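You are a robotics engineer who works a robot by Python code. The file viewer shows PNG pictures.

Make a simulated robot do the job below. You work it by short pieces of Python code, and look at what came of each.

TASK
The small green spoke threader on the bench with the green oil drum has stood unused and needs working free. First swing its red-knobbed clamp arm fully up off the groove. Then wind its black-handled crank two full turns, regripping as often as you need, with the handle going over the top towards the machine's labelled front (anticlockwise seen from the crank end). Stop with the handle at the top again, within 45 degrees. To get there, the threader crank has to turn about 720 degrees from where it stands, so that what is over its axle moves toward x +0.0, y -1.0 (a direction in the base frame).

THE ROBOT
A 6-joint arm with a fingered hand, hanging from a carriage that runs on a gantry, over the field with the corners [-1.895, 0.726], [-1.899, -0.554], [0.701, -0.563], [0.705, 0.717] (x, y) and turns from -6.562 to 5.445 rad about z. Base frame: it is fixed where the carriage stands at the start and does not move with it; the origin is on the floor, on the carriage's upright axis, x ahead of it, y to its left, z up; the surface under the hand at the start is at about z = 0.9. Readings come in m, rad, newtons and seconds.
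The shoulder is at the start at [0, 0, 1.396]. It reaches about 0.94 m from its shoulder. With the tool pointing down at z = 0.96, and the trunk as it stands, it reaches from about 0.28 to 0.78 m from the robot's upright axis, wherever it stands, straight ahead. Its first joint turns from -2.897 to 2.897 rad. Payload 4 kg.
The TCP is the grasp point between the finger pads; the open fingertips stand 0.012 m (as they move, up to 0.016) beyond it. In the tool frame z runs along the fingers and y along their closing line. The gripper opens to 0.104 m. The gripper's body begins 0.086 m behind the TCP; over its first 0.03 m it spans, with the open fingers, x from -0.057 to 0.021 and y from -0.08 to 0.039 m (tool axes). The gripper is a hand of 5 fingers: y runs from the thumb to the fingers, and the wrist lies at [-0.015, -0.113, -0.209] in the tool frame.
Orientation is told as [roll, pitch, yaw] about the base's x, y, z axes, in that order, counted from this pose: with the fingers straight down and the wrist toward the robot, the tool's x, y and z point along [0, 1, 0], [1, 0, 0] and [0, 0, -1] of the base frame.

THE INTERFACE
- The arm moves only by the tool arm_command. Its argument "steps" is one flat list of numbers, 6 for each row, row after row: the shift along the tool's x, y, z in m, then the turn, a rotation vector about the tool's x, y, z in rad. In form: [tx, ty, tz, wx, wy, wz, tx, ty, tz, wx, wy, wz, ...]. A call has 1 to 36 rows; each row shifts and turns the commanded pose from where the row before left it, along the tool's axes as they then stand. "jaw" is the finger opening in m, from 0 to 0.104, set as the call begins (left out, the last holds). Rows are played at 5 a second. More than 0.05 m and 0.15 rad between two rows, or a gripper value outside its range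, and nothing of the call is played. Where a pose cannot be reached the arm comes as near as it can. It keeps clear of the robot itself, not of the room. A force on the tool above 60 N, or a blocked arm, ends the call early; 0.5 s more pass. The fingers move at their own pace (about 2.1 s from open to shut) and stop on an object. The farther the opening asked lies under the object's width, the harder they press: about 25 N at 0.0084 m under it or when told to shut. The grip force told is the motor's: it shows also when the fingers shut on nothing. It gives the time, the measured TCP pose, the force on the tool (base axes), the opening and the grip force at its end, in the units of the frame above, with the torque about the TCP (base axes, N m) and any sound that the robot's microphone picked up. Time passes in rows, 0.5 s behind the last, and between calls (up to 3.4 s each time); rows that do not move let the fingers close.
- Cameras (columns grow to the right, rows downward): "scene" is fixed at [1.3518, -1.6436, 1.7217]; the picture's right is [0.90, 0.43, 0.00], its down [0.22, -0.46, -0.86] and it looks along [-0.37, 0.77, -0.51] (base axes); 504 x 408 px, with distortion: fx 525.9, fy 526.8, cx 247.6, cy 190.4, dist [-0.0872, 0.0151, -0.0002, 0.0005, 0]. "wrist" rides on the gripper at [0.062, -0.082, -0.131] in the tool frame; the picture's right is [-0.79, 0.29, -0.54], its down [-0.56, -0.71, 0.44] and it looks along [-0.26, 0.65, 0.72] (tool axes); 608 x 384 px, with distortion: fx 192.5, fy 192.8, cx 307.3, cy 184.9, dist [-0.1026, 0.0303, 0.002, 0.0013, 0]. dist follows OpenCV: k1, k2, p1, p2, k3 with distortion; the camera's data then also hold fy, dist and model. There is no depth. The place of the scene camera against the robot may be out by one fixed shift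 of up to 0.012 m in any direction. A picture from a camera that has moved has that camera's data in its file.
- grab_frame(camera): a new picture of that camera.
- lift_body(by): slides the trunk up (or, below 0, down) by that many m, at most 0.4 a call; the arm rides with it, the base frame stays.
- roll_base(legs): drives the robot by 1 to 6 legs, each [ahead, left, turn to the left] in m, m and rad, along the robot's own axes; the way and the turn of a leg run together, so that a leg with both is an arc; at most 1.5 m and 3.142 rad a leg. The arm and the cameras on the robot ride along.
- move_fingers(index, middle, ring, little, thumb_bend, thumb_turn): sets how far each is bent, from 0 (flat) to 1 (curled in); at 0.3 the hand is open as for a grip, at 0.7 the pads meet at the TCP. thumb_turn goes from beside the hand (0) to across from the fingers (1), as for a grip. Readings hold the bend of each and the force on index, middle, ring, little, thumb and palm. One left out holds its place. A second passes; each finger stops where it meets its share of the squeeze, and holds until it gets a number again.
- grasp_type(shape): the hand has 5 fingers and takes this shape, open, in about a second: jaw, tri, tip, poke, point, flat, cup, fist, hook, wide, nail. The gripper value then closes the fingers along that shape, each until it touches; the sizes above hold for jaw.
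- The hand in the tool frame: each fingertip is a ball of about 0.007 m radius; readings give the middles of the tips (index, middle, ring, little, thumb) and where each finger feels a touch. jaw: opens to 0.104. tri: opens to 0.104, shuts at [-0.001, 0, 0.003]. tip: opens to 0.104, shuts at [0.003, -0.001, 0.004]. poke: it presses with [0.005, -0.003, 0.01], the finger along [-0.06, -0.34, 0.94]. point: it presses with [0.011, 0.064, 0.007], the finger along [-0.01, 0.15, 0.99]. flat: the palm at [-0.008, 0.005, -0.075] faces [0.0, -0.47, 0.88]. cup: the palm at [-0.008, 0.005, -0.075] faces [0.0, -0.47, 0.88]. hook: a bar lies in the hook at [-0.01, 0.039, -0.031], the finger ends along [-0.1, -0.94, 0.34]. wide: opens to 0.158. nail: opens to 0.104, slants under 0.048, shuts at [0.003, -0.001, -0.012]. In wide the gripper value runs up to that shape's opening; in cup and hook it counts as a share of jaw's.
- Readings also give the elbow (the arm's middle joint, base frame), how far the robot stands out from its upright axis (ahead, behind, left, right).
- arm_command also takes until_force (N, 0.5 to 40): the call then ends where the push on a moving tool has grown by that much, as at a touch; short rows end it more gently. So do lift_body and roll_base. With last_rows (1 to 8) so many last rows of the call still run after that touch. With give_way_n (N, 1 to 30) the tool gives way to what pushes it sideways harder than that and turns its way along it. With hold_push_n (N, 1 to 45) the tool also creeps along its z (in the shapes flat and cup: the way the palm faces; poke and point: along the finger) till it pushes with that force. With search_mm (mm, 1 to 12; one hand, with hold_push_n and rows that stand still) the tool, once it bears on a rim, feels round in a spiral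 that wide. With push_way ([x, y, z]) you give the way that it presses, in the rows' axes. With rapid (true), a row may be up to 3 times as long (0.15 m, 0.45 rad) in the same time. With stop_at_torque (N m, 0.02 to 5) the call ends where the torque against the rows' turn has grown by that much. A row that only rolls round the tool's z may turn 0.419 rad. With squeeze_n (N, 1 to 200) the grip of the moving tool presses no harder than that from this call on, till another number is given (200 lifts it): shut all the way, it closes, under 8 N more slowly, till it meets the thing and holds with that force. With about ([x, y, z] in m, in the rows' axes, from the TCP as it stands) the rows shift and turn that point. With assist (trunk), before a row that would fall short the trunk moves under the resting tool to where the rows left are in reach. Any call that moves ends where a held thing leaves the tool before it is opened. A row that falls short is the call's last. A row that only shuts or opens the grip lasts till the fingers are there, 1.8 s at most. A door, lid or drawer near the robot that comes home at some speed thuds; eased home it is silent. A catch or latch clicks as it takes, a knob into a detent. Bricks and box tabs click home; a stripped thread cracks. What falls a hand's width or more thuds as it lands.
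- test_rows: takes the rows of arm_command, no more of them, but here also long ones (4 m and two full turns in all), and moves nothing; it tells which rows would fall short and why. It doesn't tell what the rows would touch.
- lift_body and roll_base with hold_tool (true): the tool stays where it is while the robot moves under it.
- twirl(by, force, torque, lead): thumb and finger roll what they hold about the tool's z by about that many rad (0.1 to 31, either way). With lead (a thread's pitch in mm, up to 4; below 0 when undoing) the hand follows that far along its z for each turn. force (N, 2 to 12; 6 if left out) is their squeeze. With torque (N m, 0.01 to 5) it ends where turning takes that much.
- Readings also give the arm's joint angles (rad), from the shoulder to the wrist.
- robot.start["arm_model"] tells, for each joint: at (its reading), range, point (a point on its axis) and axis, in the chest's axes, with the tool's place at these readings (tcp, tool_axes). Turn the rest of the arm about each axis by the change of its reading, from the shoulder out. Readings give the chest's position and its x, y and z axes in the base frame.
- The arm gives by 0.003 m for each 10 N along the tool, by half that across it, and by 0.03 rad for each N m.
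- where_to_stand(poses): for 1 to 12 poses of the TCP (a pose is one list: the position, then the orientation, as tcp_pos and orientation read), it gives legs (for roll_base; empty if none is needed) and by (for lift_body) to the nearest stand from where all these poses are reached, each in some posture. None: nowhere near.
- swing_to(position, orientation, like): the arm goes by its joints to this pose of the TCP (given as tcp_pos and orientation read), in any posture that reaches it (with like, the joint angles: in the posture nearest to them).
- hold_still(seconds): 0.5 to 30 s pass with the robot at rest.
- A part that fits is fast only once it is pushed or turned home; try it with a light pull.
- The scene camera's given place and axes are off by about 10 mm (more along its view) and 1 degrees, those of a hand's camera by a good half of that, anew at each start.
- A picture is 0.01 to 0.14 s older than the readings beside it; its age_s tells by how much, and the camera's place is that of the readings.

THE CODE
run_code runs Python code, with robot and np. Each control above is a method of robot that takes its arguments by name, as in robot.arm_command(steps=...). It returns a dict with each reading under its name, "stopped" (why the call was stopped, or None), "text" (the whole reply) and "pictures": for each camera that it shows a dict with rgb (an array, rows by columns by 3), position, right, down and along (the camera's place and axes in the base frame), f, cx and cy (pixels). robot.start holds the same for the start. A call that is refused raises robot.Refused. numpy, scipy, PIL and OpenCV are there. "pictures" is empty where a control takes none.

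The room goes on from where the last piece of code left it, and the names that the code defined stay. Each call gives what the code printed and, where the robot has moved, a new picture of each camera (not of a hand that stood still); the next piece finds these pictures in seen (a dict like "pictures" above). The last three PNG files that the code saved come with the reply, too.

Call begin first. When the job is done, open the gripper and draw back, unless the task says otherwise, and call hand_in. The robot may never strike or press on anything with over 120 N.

Request:
begin()

```text
The code runs in /workdir/runs/start0.
time: 0.0
tcp_pos: [0.4787, -0.0611, 1.12]
orientation: [0.0, -0.001, 0.0]
wrist_force: [0.5, 0.4, 0.5]
wrist_torque: [0.01, 0.04, 0.0]
opening: 0.1036
gripper_force: 0.0
shape: jaw
bend: [0.3, 0.3, 0.3, 0.3, 0.3, 0.98]
finger forces: [0.0, 0.0, 0.1, 0.0, 0.0, 0.1]
fingertips: [[0.012, 0.0588, 0.0031], [-0.0103, 0.0586, 0.0042], [-0.031, 0.0582, -0.0005], [-0.055, 0.0553, -0.0183], [0.0008, -0.0592, 0.0019]]
joint angles: [0.157, 0.407, 0.0, 2.231, 0.225, -2.007, -0.33]
elbow: [0.183, -0.0323, 1.0661]
trunk travel left (down, up): [-0.346, 0.252]
robot x, y, heading: [-0.0003, 0.0, 0.003]
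stands out: [0.554, 0.094, 0.094, 0.125]
chest position: [0.0009, -0.0001, 1.3956]
chest axes: [[1.0, 0.0, 0.0], [0.0, 1.0, 0.0], [0.0, 0.0, 1.0]]
at 0 s; pictures: scene, wrist
```

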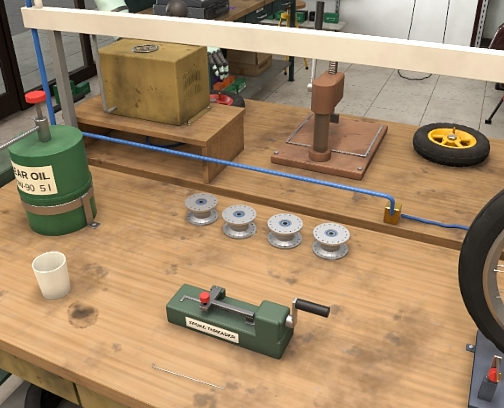

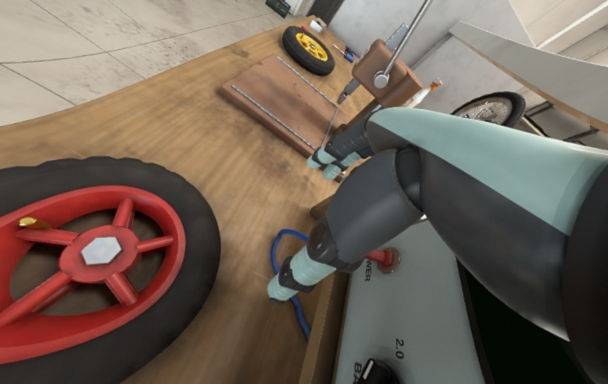

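```python
import json
s=robot.start
for k,v in s.items():
    if k=='pictures':
        for c,p in v.items():
            print(c,{kk:(vv if kk!='rgb' else vv.shape) for kk,vv in p.items()})
    else: print(k,v)
from PIL import Image
im=Image.fromarray(s['pictures']['scene']['rgb'])
im.resize((1512,1224),Image.LANCZOS).save('scene.png')
im.crop((150,260,350,380)).resize((1400,840),Image.LANCZOS).save('crop.png')
```

```text
stopped None
text time: 0.0
tcp_pos: [0.4787, -0.0611, 1.12]
orientation: [0.0, -0.001, 0.0]
wrist_force: [0.5, 0.4, 0.5]
wrist_torque: [0.01, 0.04, 0.0]
opening: 0.1036
gripper_force: 0.0
shape: jaw
bend: [0.3, 0.3, 0.3, 0.3, 0.3, 0.98]
finger forces: [0.0, 0.0, 0.1, 0.0, 0.0, 0.1]
fingertips: [[0.012, 0.0588, 0.0031], [-0.0103, 0.0586, 0.0042], [-0.031, 0.0582, -0.0005], [-0.055, 0.0553, -0.0183], [0.0008, -0.0592, 0.0019]]
joint angles: [0.157, 0.407, 0.0, 2.231, 0.225, -2.007, -0.33]
elbow: [0.183, -0.0323, 1.0661]
trunk travel left (down, up): [-0.346, 0.252]
robot x, y, heading: [-0.0003, 0.0, 0.003]
stands out: [0.554, 0.094, 0.094, 0.125]
chest position: [0.0009, -0.0001, 1.3956]
chest axes: [[1.0, 0.0, 0.0], [0.0, 1.0, 0.0], [0.0, 0.0, 1.0]]
time 0.0
tcp_pos [0.4787, -0.0611, 1.12]
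orientation [0.0, -0.001, 0.0]
wrist_force [0.5, 0.4, 0.5]
wrist_torque [0.01, 0.04, 0.0]
opening 0.1036
gripper_force 0.0
shape jaw
bend [0.3, 0.3, 0.3, 0.3, 0.3, 0.98]
finger forces [0.0, 0.0, 0.1, 0.0, 0.0, 0.1]
fingertips [[0.012, 0.0588, 0.0031], [-0.0103, 0.0586, 0.0042], [-0.031, 0.0582, -0.0005], [-0.055, 0.0553, -0.0183], [0.0008, -0.0592, 0.0019]]
joint angles [0.157, 0.407, 0.0, 2.231, 0.225, -2.007, -0.33]
elbow [0.183, -0.0323, 1.0661]
trunk travel left (down, up) [-0.346, 0.252]
robot x, y, heading [-0.0003, 0.0, 0.003]
stands out [0.554, 0.094, 0.094, 0.125]
chest position [0.0009, -0.0001, 1.3956]
chest axes [[1.0, 0.0, 0.0], [0.0, 1.0, 0.0], [0.0, 0.0, 1.0]]
scene {'position': array([ 1.3518, -1.6436,  1.7217]), 'right': array([0.901 , 0.4338, 0.    ]), 'down': array([ 0.2228, -0.4626, -0.8581]), 'along': array([-0.3723,  0.7732, -0.5135]), 'f': 525.9, 'cx': 247.6, 'cy': 190.4, 'fy': 526.8, 'dist': array([-0.0872,  0.0151, -0.0002,  0.0005,  0.    ]), 'model': 'radial', 'age_s': 0.125, 'rgb': (408, 504, 3)}
wrist {'position': array([3.9660e-01, 1.0000e-03, 1.2498e+00]), 'right': array([ 0.2889, -0.789 ,  0.5423]), 'down': array([-0.7067, -0.5579, -0.4352]), 'along': array([ 0.6459, -0.2574, -0.7187]), 'f': 192.5, 'cx': 307.3, 'cy': 184.9, 'fy': 192.8, 'dist': array([-0.1026,  0.0303,  0.002 ,  0.0013,  0.    ]), 'model': 'radial', 'age_s': 0.04, 'rgb': (384, 608, 3)}
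arm_model {'at': [0.1576, 0.40736, 0.0, 2.23071, 0.22462, -2.008, -0.33039], 'range': [[-2.86234, 2.86234], [-1.15192, 2.16421], [0.0, 0.0], [0.03491, 2.56563], [-1.46608, 1.46608], [-2.00713, 2.00713], [-3.00197, 3.00197]], 'point': [[0.0, 0.0, 0.1028], [0.0, 0.0, 0.0], [0.0441, -0.007, -0.1035], [0.1811, -0.0288, -0.3302], [0.3308, -0.0526, -0.1329], [0.3644, -0.0755, -0.0662], [0.4065, -0.0755, -0.1221]], 'axis': [[0.0, 0.0, -1.0], [-0.1569, -0.9876, 0.0], [0.0, 0.0, 0.0], [-0.1569, -0.9876, 0.0], [0.865, -0.1374, -0.4825], [-0.2591, -0.9459, -0.1952], [0.6018, -0.0001, -0.7987]], 'slides': [False, False, False, False, False, False, False], 'tcp': [0.4778, -0.0605, -0.2754], 'tool_axes': [[0.0, 1.0, -0.0001], [1.0, 0.0, 0.0], [0.0, -0.0001, -1.0]]}
at 0 s; pictures: scene.png, crop.png
```

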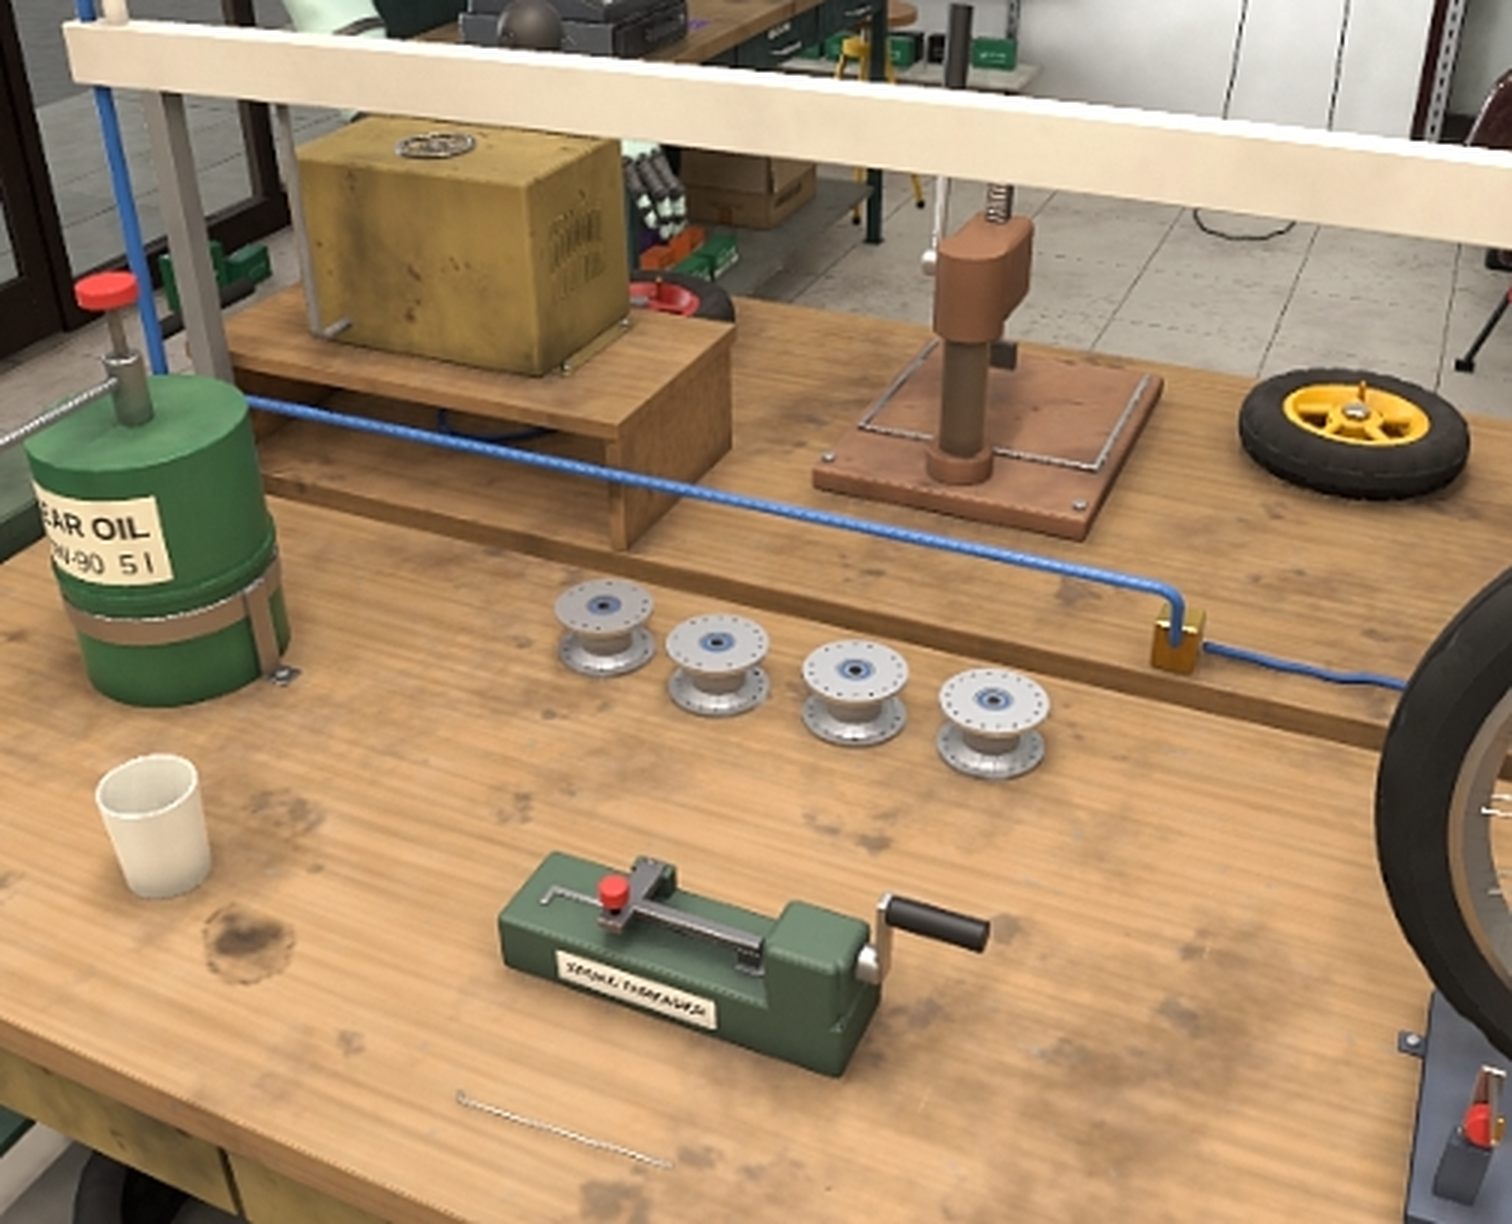

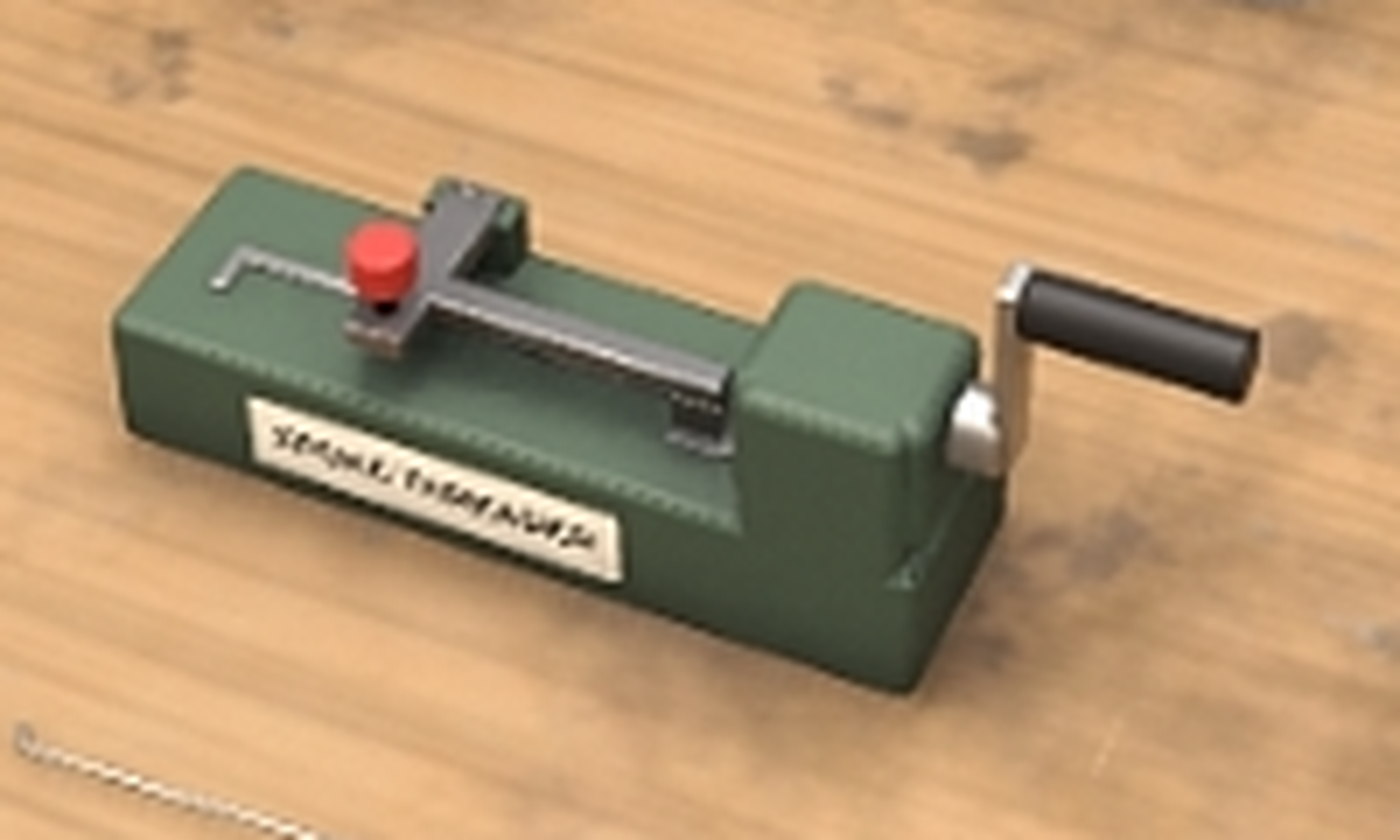

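```python
import cv2
from scipy.spatial.transform import Rotation as Rot
from PIL import Image, ImageDraw
np.set_printoptions(precision=4,suppress=True,linewidth=150)
def Kof(p): return np.array([[p['f'],0,p['cx']],[0,p['fy'],p['cy']],[0,0,1.]])
def Rof(p): return np.array([p['right'],p['down'],p['along']]).T
def ray(p,u,v):
    x=cv2.undistortPointsIter(np.array([[[u,v]]],float),Kof(p),np.array(p['dist'],float),None,None,(cv2.TERM_CRITERIA_COUNT|cv2.TERM_CRITERIA_EPS,100,1e-9))[0,0]
    d=Rof(p)@np.array([x[0],x[1],1.]); return np.array(p['position']),d/np.linalg.norm(d)
def onplane(p,u,v,val,ax=2):
    o,d=ray(p,u,v); return o+d*(val-o[ax])/d[ax]
def proj(p,P):
    P=np.atleast_2d(np.array(P,float)); c=(P-p['position'])@Rof(p)
    uv,_=cv2.projectPoints(c,np.zeros(3),np.zeros(3),Kof(p),np.array(p['dist'],float)); return uv[:,0]
def tri(obs):
    A=np.zeros((3,3));b=np.zeros(3);rs=[]
    for p,u,v in obs:
        o,d=ray(p,u,v);M=np.eye(3)-np.outer(d,d);A+=M;b+=M@o;rs.append((o,M))
    X=np.linalg.solve(A,b);return X,[round(float(np.linalg.norm(M@(X-o))),4) for o,M in rs]
R0=np.array([[0,1,0],[1,0,0],[0,0,-1.]]).T
def R_from_ori(o): return Rot.from_euler('xyz',o).as_matrix()@R0
def ori_from_R(R): return Rot.from_matrix(R@R0.T).as_euler('xyz')
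S0=robot.start['pictures']['scene'];W0=robot.start['pictures']['wrist']
pts={'thr front-left bottom':(168,321),'thr front-right bottom':(279.5,359),'thr back-right bottom':(293,336),'cup':(56,293),'drum':(62,225),'hub1':(201,217),'hub4':(330,250),'seam l':(90,167),'seam r':(460,250),'front edge':(0,340),'front edge2':(150,408),'stand':(475,335),'spoke':(153,366)}
for z in (0.84,0.87,0.9):
    print(z)
    for k,(u,v) in pts.items(): print('  ',k,onplane(S0,u,v,z))
for k,(u,v) in {'drill base':(361,179),'drill base2':(271,163),'yellow wheel':(452,150),'shelf corner':(208,183),'shelf c2':(243,148),'far edge':(400,127)}.items(): print(k,onplane(S0,u,v,0.9))
print('yellow hub',tri([(S0,452,137),(W0,312,46)]))
print('red hub',tri([(S0,213,100),(W0,101,250)]))
for y in (-0.5,-0.55,-0.6,-0.65,-0.7,-0.75):
    print(y,[onplane(S0,u,v,y,1) for u,v in [(22,8),(24,27),(503,50),(503,82),(55,32),(70,125)]])
print(proj(S0,[0.4787,-0.0611,1.12]))
```

```text
0.84
   thr front-left bottom [ 0.8017 -0.9272  0.84  ]
   thr front-right bottom [ 1.0784 -0.9185  0.84  ]
   thr back-right bottom [ 1.08   -0.8443  0.84  ]
   cup [ 0.4979 -0.9711  0.84  ]
   drum [ 0.3021 -0.7357  0.84  ]
   hub1 [ 0.6536 -0.5173  0.84  ]
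   hub4 [ 1.0553 -0.505   0.84  ]
   seam l [ 0.137  -0.4135  0.84  ]
   seam r [ 1.3844 -0.3502  0.84  ]
   front edge [ 0.4939 -1.1494  0.84  ]
   front edge2 [ 0.8992 -1.143   0.84  ]
   stand [ 1.4554 -0.6677  0.84  ]
   spoke [ 0.8455 -1.0532  0.84  ]
0.87
   thr front-left bottom [ 0.8205 -0.9515  0.87  ]
   thr front-right bottom [ 1.0877 -0.9432  0.87  ]
   thr back-right bottom [ 1.0893 -0.8715  0.87  ]
   cup [ 0.527 -0.994  0.87 ]
   drum [ 0.3378 -0.7666  0.87  ]
   hub1 [ 0.6774 -0.5557  0.87  ]
   hub4 [ 1.0654 -0.5438  0.87  ]
   seam l [ 0.1783 -0.4554  0.87  ]
   seam r [ 1.3833 -0.3942  0.87  ]
   front edge [ 0.5231 -1.1662  0.87  ]
   front edge2 [ 0.9146 -1.1601  0.87  ]
   stand [ 1.4519 -0.7009  0.87  ]
   spoke [ 0.8627 -1.0733  0.87  ]
0.9
   thr front-left bottom [ 0.8392 -0.9759  0.9   ]
   thr front-right bottom [ 1.097  -0.9679  0.9   ]
   thr back-right bottom [ 1.0985 -0.8987  0.9   ]
   cup [ 0.5561 -1.0169  0.9   ]
   drum [ 0.3735 -0.7975  0.9   ]
   hub1 [ 0.7011 -0.594   0.9   ]
   hub4 [ 1.0755 -0.5825  0.9   ]
   seam l [ 0.2196 -0.4972  0.9   ]
   seam r [ 1.3822 -0.4382  0.9   ]
   front edge [ 0.5523 -1.183   0.9   ]
   front edge2 [ 0.93   -1.1771  0.9   ]
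   stand [ 1.4484 -0.7341  0.9   ]
   spoke [ 0.8799 -1.0934  0.9   ]
drill base [ 1.0494 -0.1872  0.9   ]
drill base2 [ 0.7493 -0.2125  0.9   ]
yellow wheel [1.2878 0.1585 0.9   ]
shelf corner [ 0.6253 -0.4195  0.9   ]
shelf c2 [ 0.6157 -0.1521  0.9   ]
far edge [1.0786 0.2753 0.9   ]
yellow hub (array([1.281 , 0.1101, 0.9709]), [0.0014, 0.0014])
red hub (array([0.3906, 0.0773, 0.9658]), [0.0181, 0.0181])
-0.5 [array([ 0.0514, -0.5   ,  1.4026]), array([ 0.0443, -0.5   ,  1.3452]), array([ 1.368, -0.5  ,  1.436]), array([ 1.3821, -0.5   ,  1.3714]), array([ 0.1711, -0.5   ,  1.3415]), array([ 0.1661, -0.5   ,  1.0424])]
-0.55 [array([ 0.1082, -0.55  ,  1.4166]), array([ 0.1014, -0.55  ,  1.3616]), array([ 1.3673, -0.55  ,  1.4485]), array([ 1.3807, -0.55  ,  1.3868]), array([ 0.2227, -0.55  ,  1.3581]), array([ 0.218 , -0.55  ,  1.0721])]
-0.6 [array([ 0.1651, -0.6   ,  1.4305]), array([ 0.1586, -0.6   ,  1.3781]), array([ 1.3666, -0.6   ,  1.461 ]), array([ 1.3794, -0.6   ,  1.4021]), array([ 0.2743, -0.6   ,  1.3748]), array([ 0.2698, -0.6   ,  1.1018])]
-0.65 [array([ 0.222 , -0.65  ,  1.4445]), array([ 0.2158, -0.65  ,  1.3945]), array([ 1.3659, -0.65  ,  1.4735]), array([ 1.3781, -0.65  ,  1.4174]), array([ 0.326 , -0.65  ,  1.3914]), array([ 0.3216, -0.65  ,  1.1315])]
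-0.7 [array([ 0.2788, -0.7   ,  1.4584]), array([ 0.2729, -0.7   ,  1.411 ]), array([ 1.3652, -0.7   ,  1.486 ]), array([ 1.3768, -0.7   ,  1.4327]), array([ 0.3776, -0.7   ,  1.408 ]), array([ 0.3735, -0.7   ,  1.1612])]
-0.75 [array([ 0.3357, -0.75  ,  1.4724]), array([ 0.3301, -0.75  ,  1.4275]), array([ 1.3645, -0.75  ,  1.4985]), array([ 1.3754, -0.75  ,  1.448 ]), array([ 0.4292, -0.75  ,  1.4246]), array([ 0.4253, -0.75  ,  1.1909])]
[[219.3794  74.5615]]
at 0 s; pictures: none, as the robot has not moved
```

```python
AM=robot.start['arm_model']
JI=[0,1,3,4,5,6]
AT=np.array(AM['at']);RNG=np.array(AM['range']);PT=np.array(AM['point']);AX=np.array(AM['axis'])
def fk(q,full=False):
    R=np.eye(3);t=np.zeros(3);pts=[]
    for i in JI:
        pts.append(R@PT[i]+t)
        a=AX[i]/np.linalg.norm(AX[i]);Ri=Rot.from_rotvec(a*(q[i]-AT[i])).as_matrix()
        t=R@(PT[i]-Ri@PT[i])+t;R=R@Ri
    p=R@np.array(AM['tcp'])+t;Rt=R@np.array(AM['tool_axes']).T
    return (p,Rt,pts) if full else (p,Rt)
print(fk(np.zeros(7),True))
for ori in ([0,0,-0.8],[0,-0.6,-0.8],[0,0,-1.57]):
    try:
        r=robot.where_to_stand(poses=[[1.16,-0.92,1.03]+ori,[1.16,-0.92,0.93]+ori,[0.92,-0.95,0.98]+ori]);print(r['text'])
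    except Exception as e: print(e)
r=robot.lift_body(by=0.25);print(r['text'])
```

```text
(array([-0.0354,  0.015 , -0.9352]), array([[-0.0001,  0.7987, -0.6018],
       [ 1.    , -0.0001, -0.0002],
       [-0.0002, -0.6018, -0.7987]]), [array([0.    , 0.    , 0.1028]), array([0., 0., 0.]), array([ 0.0375, -0.    , -0.3758]), array([-0.    , -0.    , -0.6218]), array([-0.    ,  0.    , -0.6999]), array([-0.0001,  0.    , -0.7699])])
legs: [[0.6765, -0.5598, 0.0]]
by: 0.0
legs: [[0.675, -0.525, 0.0]]
by: 0.0
legs: [[0.7007, -0.5248, 0.0]]
by: 0.1
time: 3.6
tcp_pos: [0.4765, -0.0606, 1.3697]
orientation: [0.0, -0.001, 0.0]
wrist_force: [-0.2, 0.4, 0.0]
wrist_torque: [0.01, 0.02, 0.0]
opening: 0.1036
gripper_force: 0.1
shape: jaw
bend: [0.3, 0.3, 0.3, 0.3, 0.3, 0.98]
finger forces: [0.0, 0.0, 0.1, 0.0, 0.2, 0.0]
fingertips: [[0.012, 0.0588, 0.0031], [-0.0103, 0.0586, 0.0042], [-0.031, 0.0582, -0.0005], [-0.055, 0.0553, -0.0183], [0.0008, -0.0592, 0.0019]]
joint angles: [0.159, 0.41, 0.0, 2.231, 0.225, -2.011, -0.332]
elbow: [0.1845, -0.0317, 1.3152]
trunk travel left (down, up): [-0.596, 0.002]
robot x, y, heading: [-0.0003, 0.0, 0.003]
stands out: [0.554, 0.094, 0.094, 0.125]
chest position: [-0.0003, 0.0004, 1.6442]
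chest axes: [[1.0, 0.0, 0.0], [0.0, 1.0, 0.0], [0.0, 0.0, 1.0]]
at 4 s; pictures: scene, wrist
```

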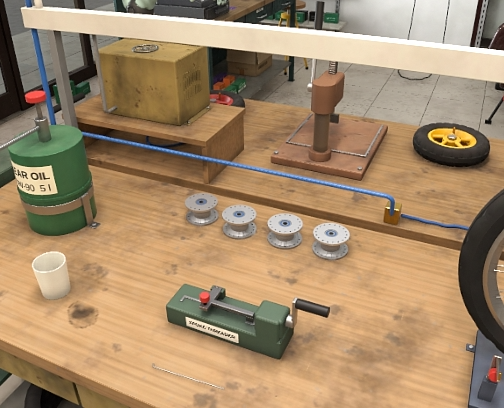

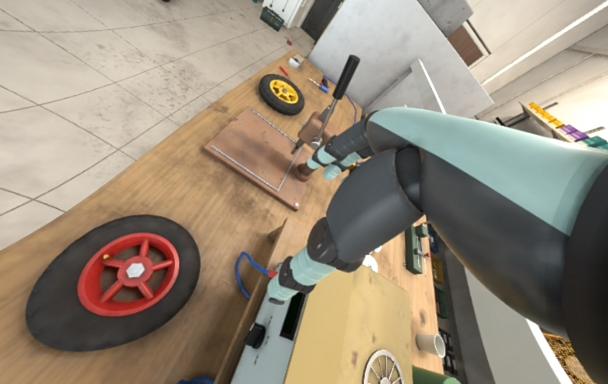

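```python
W1=seen['wrist'];S1=seen['scene']
def show(p,name,box=None,k=2.5,marks=None,rot=0):
    im=Image.fromarray(p['rgb'])
    if box is None: box=(0,0,im.width,im.height)
    im=im.crop(box);im=im.resize((int(im.width*k),int(im.height*k)),Image.BICUBIC)
    d=ImageDraw.Draw(im)
    st=50 if k<4 else (20 if k<8 else 10)
    for u in range((box[0]//st+1)*st,box[2],st):
        x=(u+.5-box[0])*k;d.line([x,0,x,8],fill=(255,255,0));d.text((x+2,8),str(u),fill=(255,0,255))
    for v in range((box[1]//st+1)*st,box[3],st):
        y=(v+.5-box[1])*k;d.line([0,y,8,y],fill=(255,255,0));d.text((10,y-4),str(v),fill=(255,0,255))
    if marks is not None:
        for u,v in proj(p,marks):
            x=(u+.5-box[0])*k;y=(v+.5-box[1])*k;d.ellipse([x-3,y-3,x+3,y+3],outline=(0,255,255))
    if rot: im=im.rotate(rot,expand=True)
    im.save(name)
show(W1,'w.png')
print({k:v for k,v in W1.items() if k!='rgb'})
print(tri([(S0,205,296),(W1,424,256)]))
print(tri([(S0,50,261),(W1,441,346)]))
print(tri([(S0,146,48),(W1,384,372)]))
print(tri([(S0,452,137),(W0,312,46),(W1,283,93)]))
```

```text
{'position': array([0.3949, 0.0016, 1.4994]), 'right': array([ 0.2887, -0.7883,  0.5433]), 'down': array([-0.7071, -0.5583, -0.4341]), 'along': array([ 0.6454, -0.2589, -0.7186]), 'f': 192.5, 'cx': 307.3, 'cy': 184.9, 'fy': 192.8, 'dist': array([-0.1026,  0.0303,  0.002 ,  0.0013,  0.    ]), 'model': 'radial', 'age_s': 0.023}
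(array([ 0.9243, -0.9406,  0.9776]), [0.0081, 0.0081])
(array([ 0.5556, -1.0046,  0.9824]), [0.0061, 0.0061])
(array([ 0.386 , -0.3205,  1.2607]), [0.0214, 0.0214])
(array([1.2797, 0.1104, 0.9693]), [0.0009, 0.0032, 0.0036])
at 4 s; pictures: w.png
```

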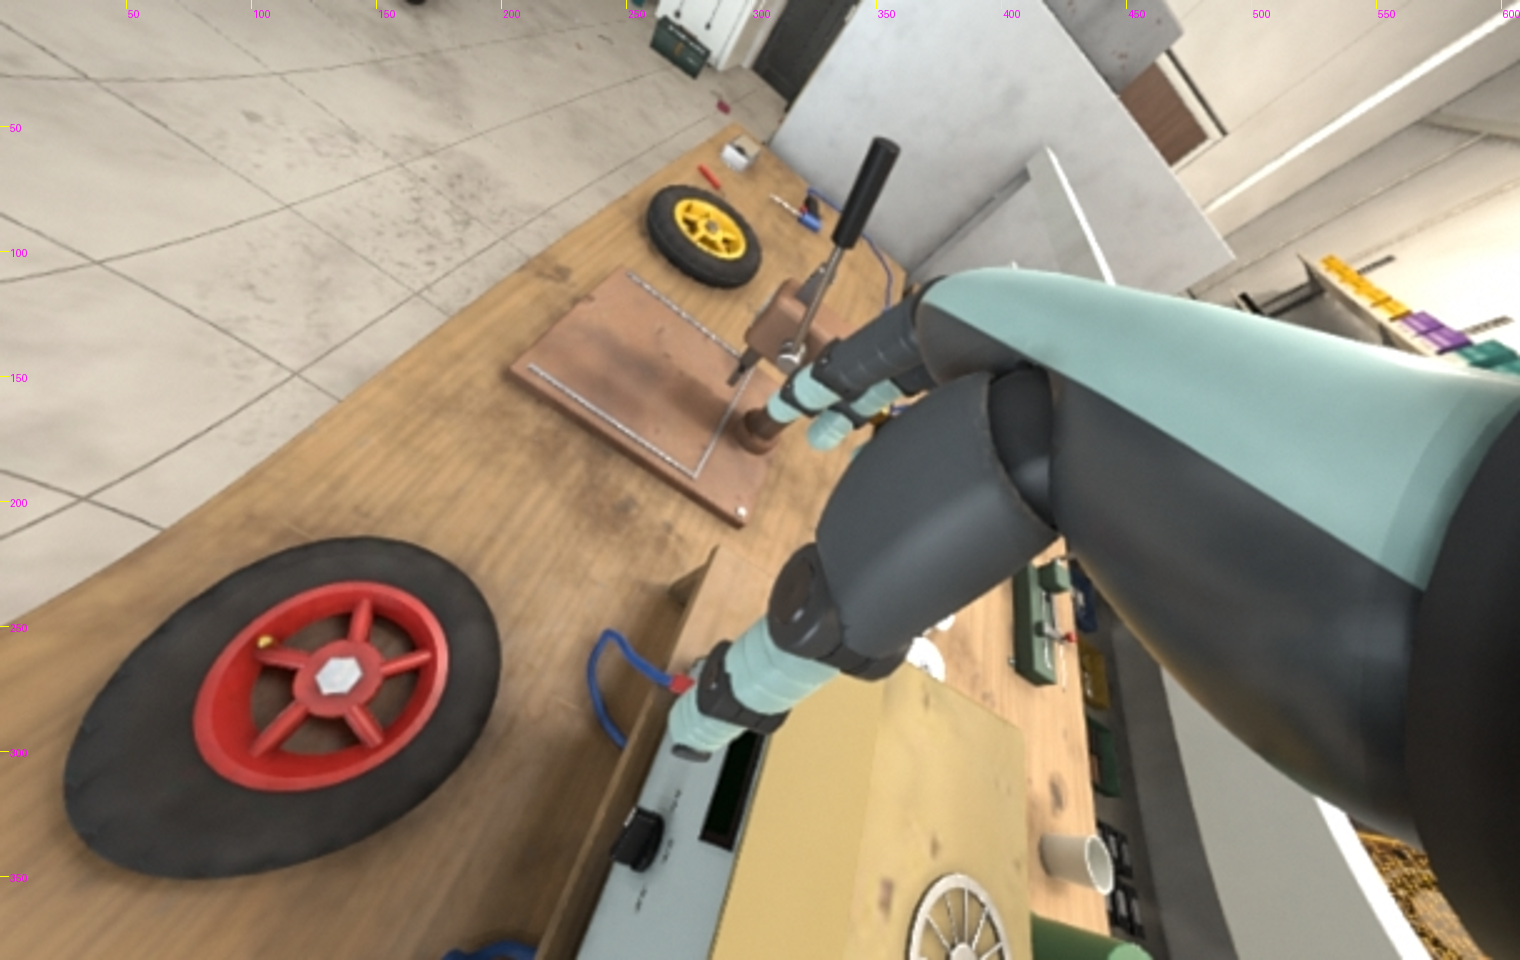

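```python
for y in (-0.45,-0.5,-0.55,-0.6,-0.65):
    print(y,[onplane(W1,u,v,y,1) for u,v in [(466,275),(495,383),(527,320),(560,383),(572,383),(419,59),(411,67)]])
cur={}
def upd(r):
    cur['p']=np.array(r['tcp_pos']);cur['R']=R_from_ori(r['orientation']);cur['r']=r
    return r
def brief(r):
    print('t',r['time'],'tcp',r['tcp_pos'],'ori',r['orientation'],'F',r['wrist_force'],'T',r['wrist_torque'],'open',r['opening'],'gf',r['gripper_force'],'ff',r['finger forces'],'q',r['joint angles'],'elbow',r['elbow'],'STOP',r['stopped'])
    ex=[l for l in r['text'].split('\n') if l.split(':')[0] not in robot.start]
    if ex: print('   ',ex)
upd(r)
cmd={'p':cur['p'].copy(),'R':cur['R'].copy()}
def rows_for(poses,p0=None,R0_=None,ds=0.03,da=0.1):
    p=cmd['p'] if p0 is None else p0;R=cmd['R'] if R0_ is None else R0_
    rows=[]
    for P,Q in poses:
        P=np.array(P,float);Q=R if Q is None else Q
        w=Rot.from_matrix(R.T@Q).as_rotvec()
        n=max(1,int(np.ceil(max(np.linalg.norm(P-p)/ds,np.linalg.norm(w)/da)-1e-9)))
        dp=(P-p)/n;dR=Rot.from_rotvec(w/n).as_matrix()
        for i in range(n):
            rows.append(np.r_[R.T@dp,w/n]);p=p+dp;R=R@dR
    return np.array(rows),p,R
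def test(poses,**k):
    rows,p,R=rows_for(poses,ds=1,da=1);t=robot.test_rows(steps=rows.ravel().tolist());print(t['text']);return t
def sync():
    cmd['p']=cur['p'].copy();cmd['R']=cur['R'].copy()
def go(poses,ds=0.03,da=0.1,quiet=False,**kw):
    rows,p,R=rows_for(poses,ds=ds,da=da)
    for i in range(0,len(rows),36):
        r=upd(robot.arm_command(steps=rows[i:i+36].ravel().tolist(),**kw))
        if r['stopped']: 
            sync();brief(r);return r
    cmd['p']=p;cmd['R']=R
    if not quiet: brief(r)
    return r
test([([0.477,-0.06,1.40],R_from_ori([0,0,-0.9]))])
test([([0.477,-0.1,1.40],R_from_ori([0,0,-1.5]))])
```

```text
-0.45 [array([ 0.595, -0.45 ,  1.333]), array([ 0.4402, -0.45  ,  1.332 ]), array([ 0.5229, -0.45  ,  1.3964]), array([ 0.4632, -0.45  ,  1.3951]), array([ 0.4671, -0.45  ,  1.4043]), array([ 2.069 , -0.45  ,  1.4031]), array([ 2.0565, -0.45  ,  1.3376])]
-0.5 [array([ 0.6171, -0.5   ,  1.3146]), array([ 0.4452, -0.5   ,  1.3135]), array([ 0.5371, -0.5   ,  1.3851]), array([ 0.4708, -0.5   ,  1.3835]), array([ 0.4751, -0.5   ,  1.3938]), array([ 2.2544, -0.5   ,  1.3924]), array([ 2.2405, -0.5   ,  1.3197])]
-0.55 [array([ 0.6393, -0.55  ,  1.2961]), array([ 0.4502, -0.55  ,  1.2949]), array([ 0.5513, -0.55  ,  1.3737]), array([ 0.4784, -0.55  ,  1.372 ]), array([ 0.4831, -0.55  ,  1.3833]), array([ 2.4397, -0.55  ,  1.3818]), array([ 2.4244, -0.55  ,  1.3018])]
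-0.6 [array([ 0.6614, -0.6   ,  1.2777]), array([ 0.4553, -0.6   ,  1.2764]), array([ 0.5655, -0.6   ,  1.3623]), array([ 0.4859, -0.6   ,  1.3604]), array([ 0.4911, -0.6   ,  1.3727]), array([ 2.6251, -0.6   ,  1.3711]), array([ 2.6084, -0.6   ,  1.2839])]
-0.65 [array([ 0.6836, -0.65  ,  1.2593]), array([ 0.4603, -0.65  ,  1.2579]), array([ 0.5796, -0.65  ,  1.3509]), array([ 0.4935, -0.65  ,  1.3489]), array([ 0.4991, -0.65  ,  1.3622]), array([ 2.8104, -0.65  ,  1.3604]), array([ 2.7924, -0.65  ,  1.266 ])]
would fall short: row 1 (row 1: joint 5 at its end (1 is at the shoulder); short by 0.025 m and 0.681 rad; no clear posture reaches the last pose from here; it does with the tool turned by [0.332, -0.419, 0.0] rad about the base axes; with assist the robot looks for a place from which the rows are in reach)
fingertips at the last pose, as now bent (base frame): [[0.523, -0.099, 1.398], [0.507, -0.112, 1.397], [0.491, -0.125, 1.401], [0.469, -0.137, 1.419], [0.442, -0.014, 1.399]]
would fall short: row 1, 2 (row 1: joint 5 at its end (1 is at the shoulder); short by 0.016 m and 0.454 rad; no clear posture reaches the last pose from here; with assist the robot looks for a place from which the rows are in reach)
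fingertips at the last pose, as now bent (base frame): [[0.493, -0.157, 1.398], [0.473, -0.159, 1.397], [0.452, -0.161, 1.401], [0.427, -0.159, 1.419], [0.474, -0.041, 1.399]]
at 4 s; pictures: scene, wrist
```

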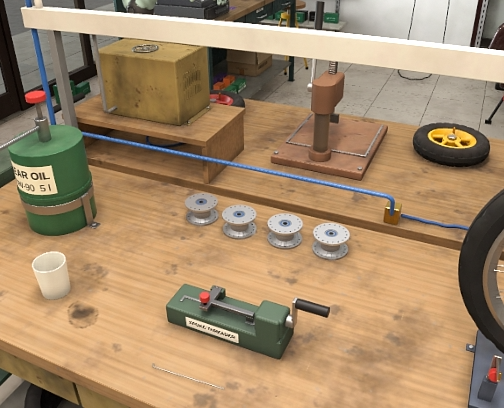

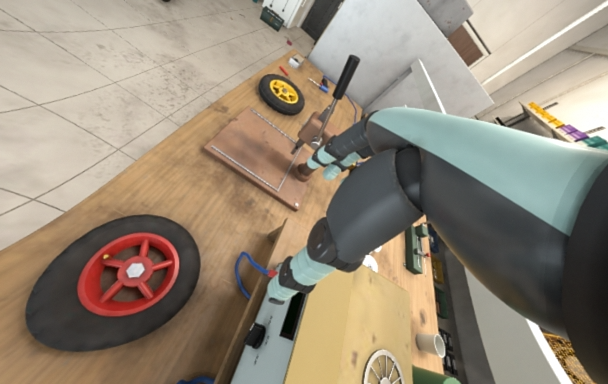

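```python
from scipy.optimize import least_squares
def chest(r=None):
    r=r or cur['r'];return np.array(r['chest position']),np.array(r['chest axes']).T
def Rz(a): return Rot.from_rotvec([0,0,a]).as_matrix()
def Rx(a): return Rot.from_rotvec([a,0,0]).as_matrix()
def Ry(a): return Rot.from_rotvec([0,a,0]).as_matrix()
def ik(P,Q,C=None,q0=None):
    c,A=C if C is not None else chest()
    Pl=A.T@(np.array(P)-c);Ql=A.T@Q
    q0=np.array(cur['r']['joint angles'] if q0 is None else q0,float)
    lo=RNG[JI,0];hi=RNG[JI,1]
    def f(x):
        q=np.zeros(7);q[JI]=x;p,R=fk(q);return np.r_[p-Pl,0.2*Rot.from_matrix(R@Ql.T).as_rotvec()]
    s=least_squares(f,np.clip(q0[JI],lo+1e-3,hi-1e-3),bounds=(lo,hi))
    q=np.zeros(7);q[JI]=s.x
    return q,np.linalg.norm(s.fun)
def fkw(q,C=None):
    c,A=C if C is not None else chest()
    p,R,pts=fk(q,True);return c+A@p,A@R,np.array([c+A@x for x in pts])
print('lever top',tri([(S0,320,3),(W1,352,60)]))
for q in ([0,1.3,0,1.2,0,-1.8,0],[0,1.25,0,1.0,0,-1.5,0],[0.1,1.25,0,1.3,0.1,-1.9,-0.1]):
    p,R,pts=fkw(q);print(p,ori_from_R(R));print(pts)
print(onplane(S0,459,262,-0.75,1),onplane(S0,503,190,-0.75,1))
```

```text
lever top (array([ 0.8231, -0.0242,  1.393 ]), [0.0024, 0.0024])
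[0.7205 0.0155 1.6142] [ 0.     -0.0543  0.    ]
[[-0.0003  0.0004  1.747 ]
 [-0.0003  0.0004  1.6442]
 [ 0.3719  0.0004  1.5798]
 [ 0.5492  0.0004  1.7544]
 [ 0.5959  0.0004  1.817 ]
 [ 0.641   0.0004  1.7634]]
[0.7785 0.0155 1.5394] [ 0.     -0.1043 -0.    ]
[[-0.0003  0.0004  1.747 ]
 [-0.0003  0.0004  1.6442]
 [ 0.3682  0.0004  1.5613]
 [ 0.5832  0.0004  1.6866]
 [ 0.644   0.0004  1.7356]
 [ 0.6917  0.0004  1.6844]]
[ 0.6921 -0.0543  1.6009] [ 0.0225 -0.0062 -0.0763]
[[-0.0003  0.0004  1.747 ]
 [-0.0003  0.0004  1.6442]
 [ 0.3664 -0.0364  1.5613]
 [ 0.5339 -0.0532  1.7445]
 [ 0.5762 -0.0652  1.809 ]
 [ 0.6187 -0.0672  1.7534]]
[ 1.3782 -0.75    1.0846] [ 1.4186 -0.75    1.258 ]
at 4 s; pictures: none, as the robot has not moved
```

```python
path=[([0.58,-0.06,1.45],R_from_ori([0,-0.12,0])),([0.66,-0.04,1.56],R_from_ori([0,-0.15,0])),([0.70,0.015,1.62],R_from_ori([0,-0.15,0]))]
q=None
for P,Q in path:
    q,e=ik(P,Q,q0=q);print(q,e)
t=test(path)
if 'short' not in t['text'].split('\n')[0] or 'none' in t['text'].split('\n')[0]:
    go(path)
```

```text
[ 0.1239  0.6837  0.      1.9767  0.2608 -1.9092 -0.3362] 1.1835259568288262e-13
[ 0.0792  1.0194  0.      1.6515  0.1855 -1.8818 -0.2322] 4.350207922632416e-11
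[ 0.0006  1.2089  0.      1.4185  0.0015 -1.8316 -0.0018] 3.741092276169663e-14
every row is in reach
fingertips at the last pose, as now bent (base frame): [[0.759, 0.026, 1.626], [0.761, 0.005, 1.625], [0.76, -0.016, 1.629], [0.753, -0.04, 1.646], [0.644, 0.015, 1.61]]
t 6.7 tcp [0.7014, 0.0153, 1.621] ori [-0.002, -0.146, 0.0] F [-0.5, 0.4, 0.5] T [0.02, 0.0, -0.01] open 0.1036 gf 0.1 ff [0.1, 0.0, 0.0, 0.0, 0.1, 0.0] q [0.0, 1.211, 0.0, 1.412, 0.002, -1.831, -0.003] elbow [0.3671, -0.0006, 1.5454] STOP None
    ["joints allow a turn about the tool's z of: [0.0, 0.0]"]
at 7 s; pictures: scene, wrist
```

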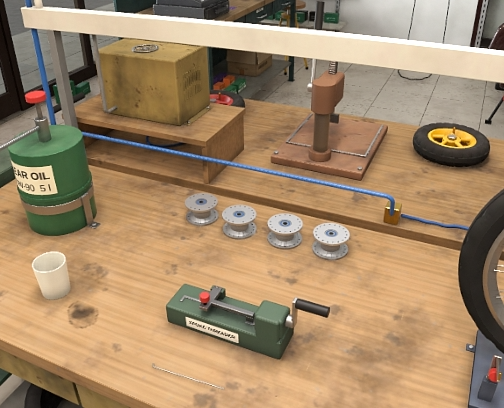

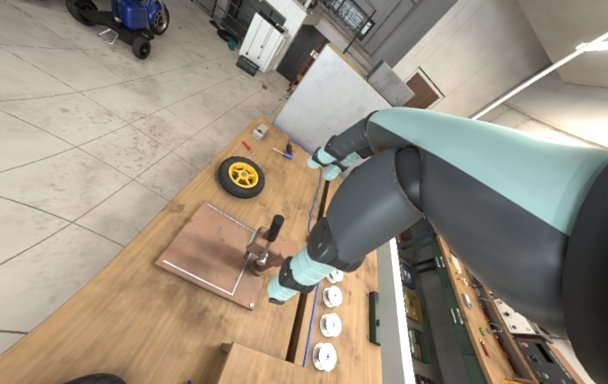

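```python
W2=seen['wrist']
r=upd(robot.roll_base(legs=[[0.45,0,0],[0,0,-1.2]]));sync();brief(r);print(r['robot x, y, heading'])
W3=robot.grab_frame(camera='wrist')['pictures']['wrist']
show(W2,'w2.png');show(W3,'w3.png')
```

```text
t 12.4 tcp [0.7157, -0.6478, 1.6198] ori [0.001, -0.151, -1.195] F [-0.3, 0.1, 0.1] T [0.01, -0.04, -0.03] open 0.1036 gf 0.1 ff [0.0, 0.0, 0.0, 0.1, 0.1, 0.0] q [0.0, 1.211, 0.0, 1.414, 0.007, -1.829, -0.007] elbow [0.5782, -0.3388, 1.546] STOP None
[0.4474, -0.0013, -1.191]
at 12 s; pictures: scene, wrist, w2.png, w3.png
```

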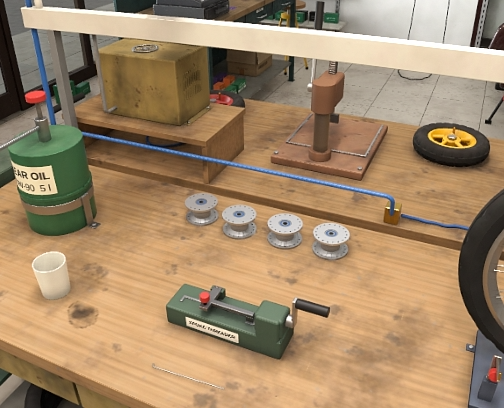

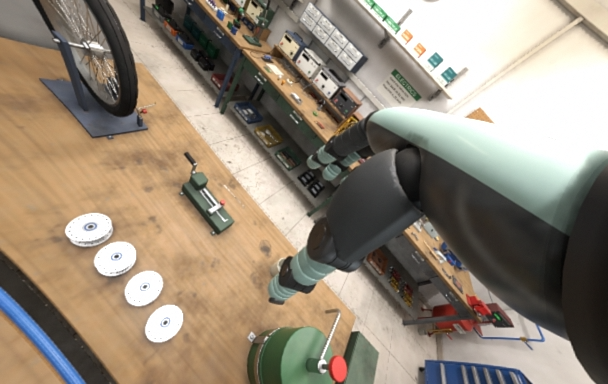

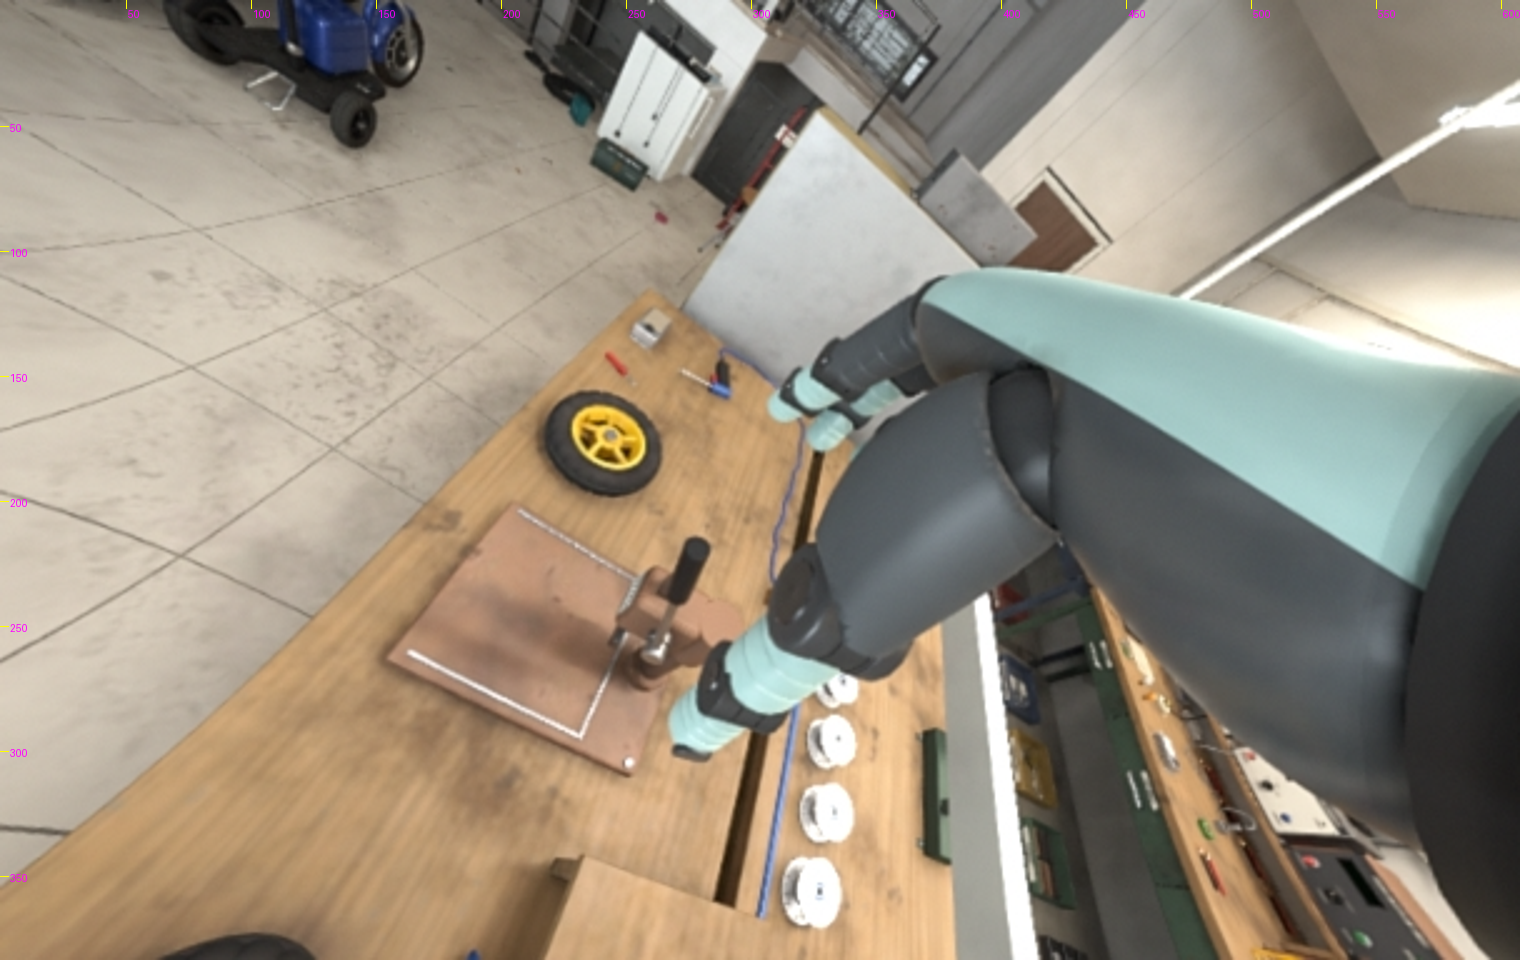

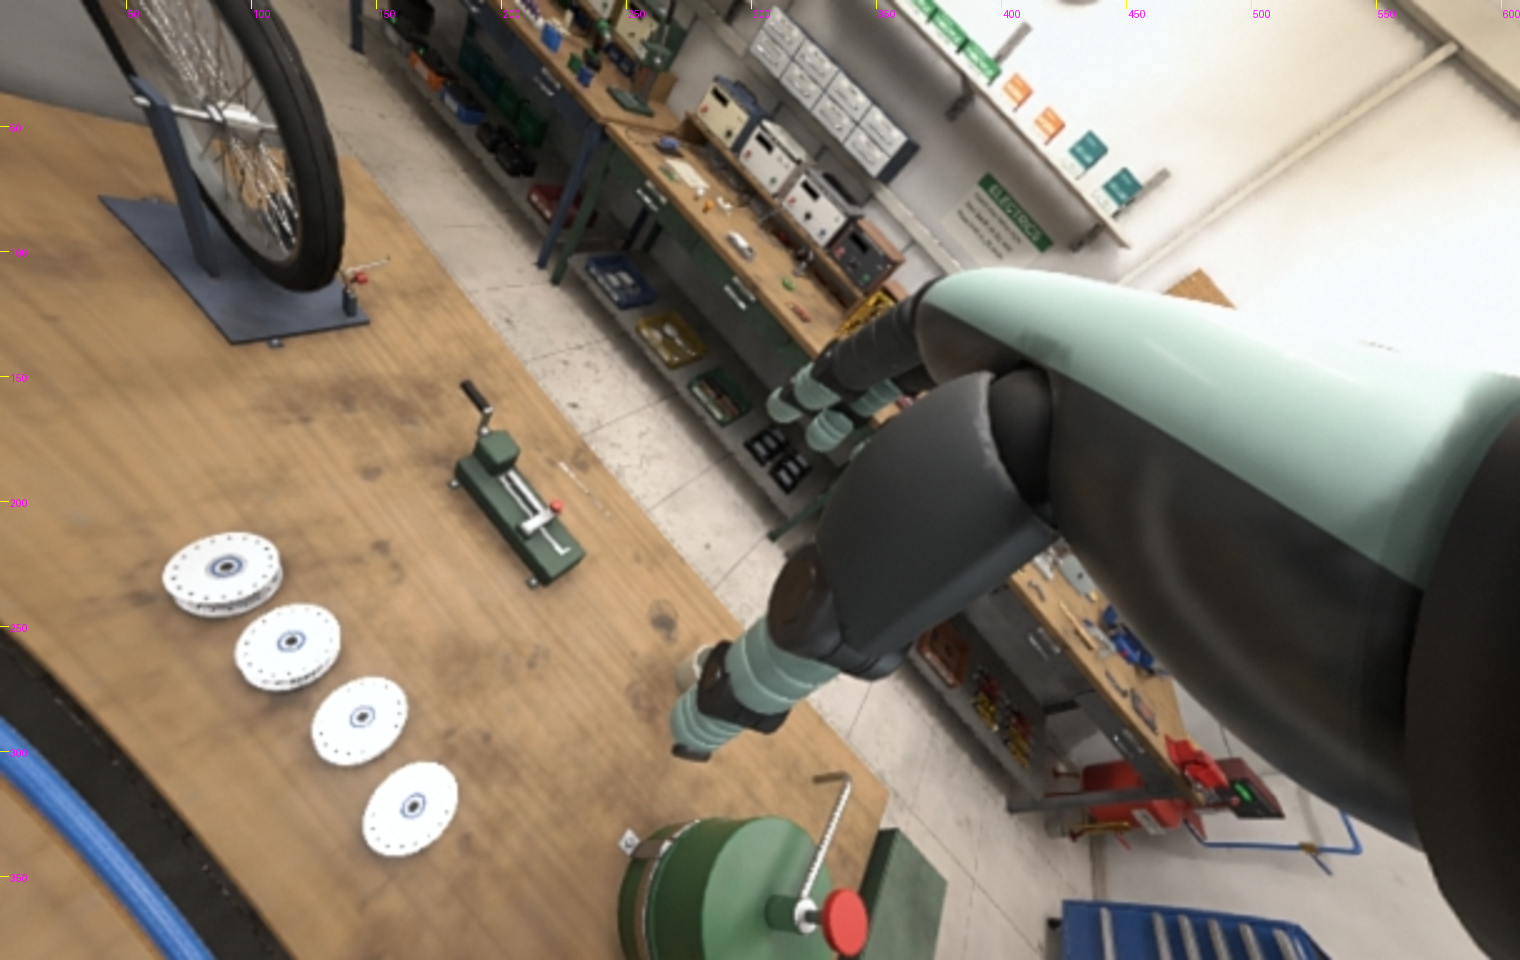

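```python
print('knob',tri([(S0,204.3,296.5),(W3,222,202),(W1,427,254.5)]))
print('handle end',tri([(S0,328.5,312),(W3,186,153.5)]))
print('handle root',tri([(S0,296,302.5),(W3,194.5,164)]))
print('hub4',tri([(S0,331,233),(W3,90.3,226.3)]))
print('hub1',tri([(S0,201,201.5),(W3,165,322),(W2,327.5,356.5)]))
print('stand tab',tri([(S0,470,347),(W3,110,137)]))
print('drum tab',tri([(S0,93.5,224.5),(W3,251,336.5)]))
print('drum knob',tri([(S0,35,96),(W3,338,368)]))
for y in (-0.4,-0.43,-0.45,-0.47,-0.5,-0.55):
    print(y,[onplane(W2,u,v,y,1) for u,v in [(380,350),(402,370),(413,370)]],[onplane(W1,u,v,y,1) for u,v in [(495,383),(560,383),(572,383)]])
```

```text
knob (array([ 0.9412, -0.959 ,  0.9926]), [0.0149, 0.0101, 0.0105])
handle end (array([ 1.1864, -0.9435,  1.0465]), [0.0079, 0.0079])
handle root (array([ 1.1256, -0.9452,  1.0468]), [0.0096, 0.0096])
hub4 (array([ 1.0853, -0.5903,  0.9655]), [0.0104, 0.0104])
hub1 (array([ 0.7195, -0.5872,  0.9472]), [0.0177, 0.0104, 0.0096])
stand tab (array([ 1.4455, -0.7901,  0.922 ]), [0.007, 0.007])
drum tab (array([ 0.4648, -0.7536,  0.8981]), [0.0127, 0.0127])
drum knob (array([ 0.3397, -0.7572,  1.2507]), [0.0102, 0.0102])
-0.4 [array([ 0.7085, -0.4   ,  1.3555]), array([ 0.6746, -0.4   ,  1.4103]), array([ 0.6762, -0.4   ,  1.4359])] [array([ 0.4352, -0.4   ,  1.3505]), array([ 0.4557, -0.4   ,  1.4066]), array([ 0.4591, -0.4   ,  1.4148])]
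-0.43 [array([ 0.7154, -0.43  ,  1.3315]), array([ 0.6793, -0.43  ,  1.3898]), array([ 0.681 , -0.43  ,  1.4169])] [array([ 0.4382, -0.43  ,  1.3394]), array([ 0.4602, -0.43  ,  1.3997]), array([ 0.4639, -0.43  ,  1.4085])]
-0.45 [array([ 0.72  , -0.45  ,  1.3155]), array([ 0.6825, -0.45  ,  1.3761]), array([ 0.6843, -0.45  ,  1.4043])] [array([ 0.4402, -0.45  ,  1.332 ]), array([ 0.4632, -0.45  ,  1.3951]), array([ 0.4671, -0.45  ,  1.4043])]
-0.47 [array([ 0.7245, -0.47  ,  1.2995]), array([ 0.6856, -0.47  ,  1.3624]), array([ 0.6875, -0.47  ,  1.3917])] [array([ 0.4422, -0.47  ,  1.3246]), array([ 0.4663, -0.47  ,  1.3905]), array([ 0.4703, -0.47  ,  1.4001])]
-0.5 [array([ 0.7314, -0.5   ,  1.2755]), array([ 0.6903, -0.5   ,  1.3418]), array([ 0.6923, -0.5   ,  1.3727])] [array([ 0.4452, -0.5   ,  1.3135]), array([ 0.4708, -0.5   ,  1.3835]), array([ 0.4751, -0.5   ,  1.3938])]
-0.55 [array([ 0.7428, -0.55  ,  1.2355]), array([ 0.6982, -0.55  ,  1.3076]), array([ 0.7003, -0.55  ,  1.3412])] [array([ 0.4502, -0.55  ,  1.2949]), array([ 0.4784, -0.55  ,  1.372 ]), array([ 0.4831, -0.55  ,  1.3833])]
at 12 s; pictures: none, as the robot has not moved
```

```python
def drive_to(x,y,h=None,**kw):
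    X,Y,H=cur['r']['robot x, y, heading']
    d=Rz(H).T@np.array([x-X,y-Y,0])
    legs=[[float(d[0]),float(d[1]),0.0]]
    if h is not None: legs.append([0,0,float(h-H)])
    r=upd(robot.roll_base(legs=legs,**kw));sync();brief(r);print(r['robot x, y, heading'],r['chest position']);return r
drive_to(0.685,-0.55,-0.85)
```

```text
t 17.0 tcp [1.1497, -1.0664, 1.6195] ori [0.0, -0.151, -0.852] F [0.1, 0.2, -0.2] T [-0.01, 0.01, 0.0] open 0.1036 gf 0.0 ff [0.1, 0.0, 0.0, 0.0, 0.0, 0.0] q [0.0, 1.211, 0.0, 1.414, 0.005, -1.829, -0.007] elbow [0.9202, -0.8244, 1.5499] STOP None
[0.6777, -0.549, -0.857] [0.6782, -0.548, 1.6434]
at 17 s; pictures: scene, wrist
```

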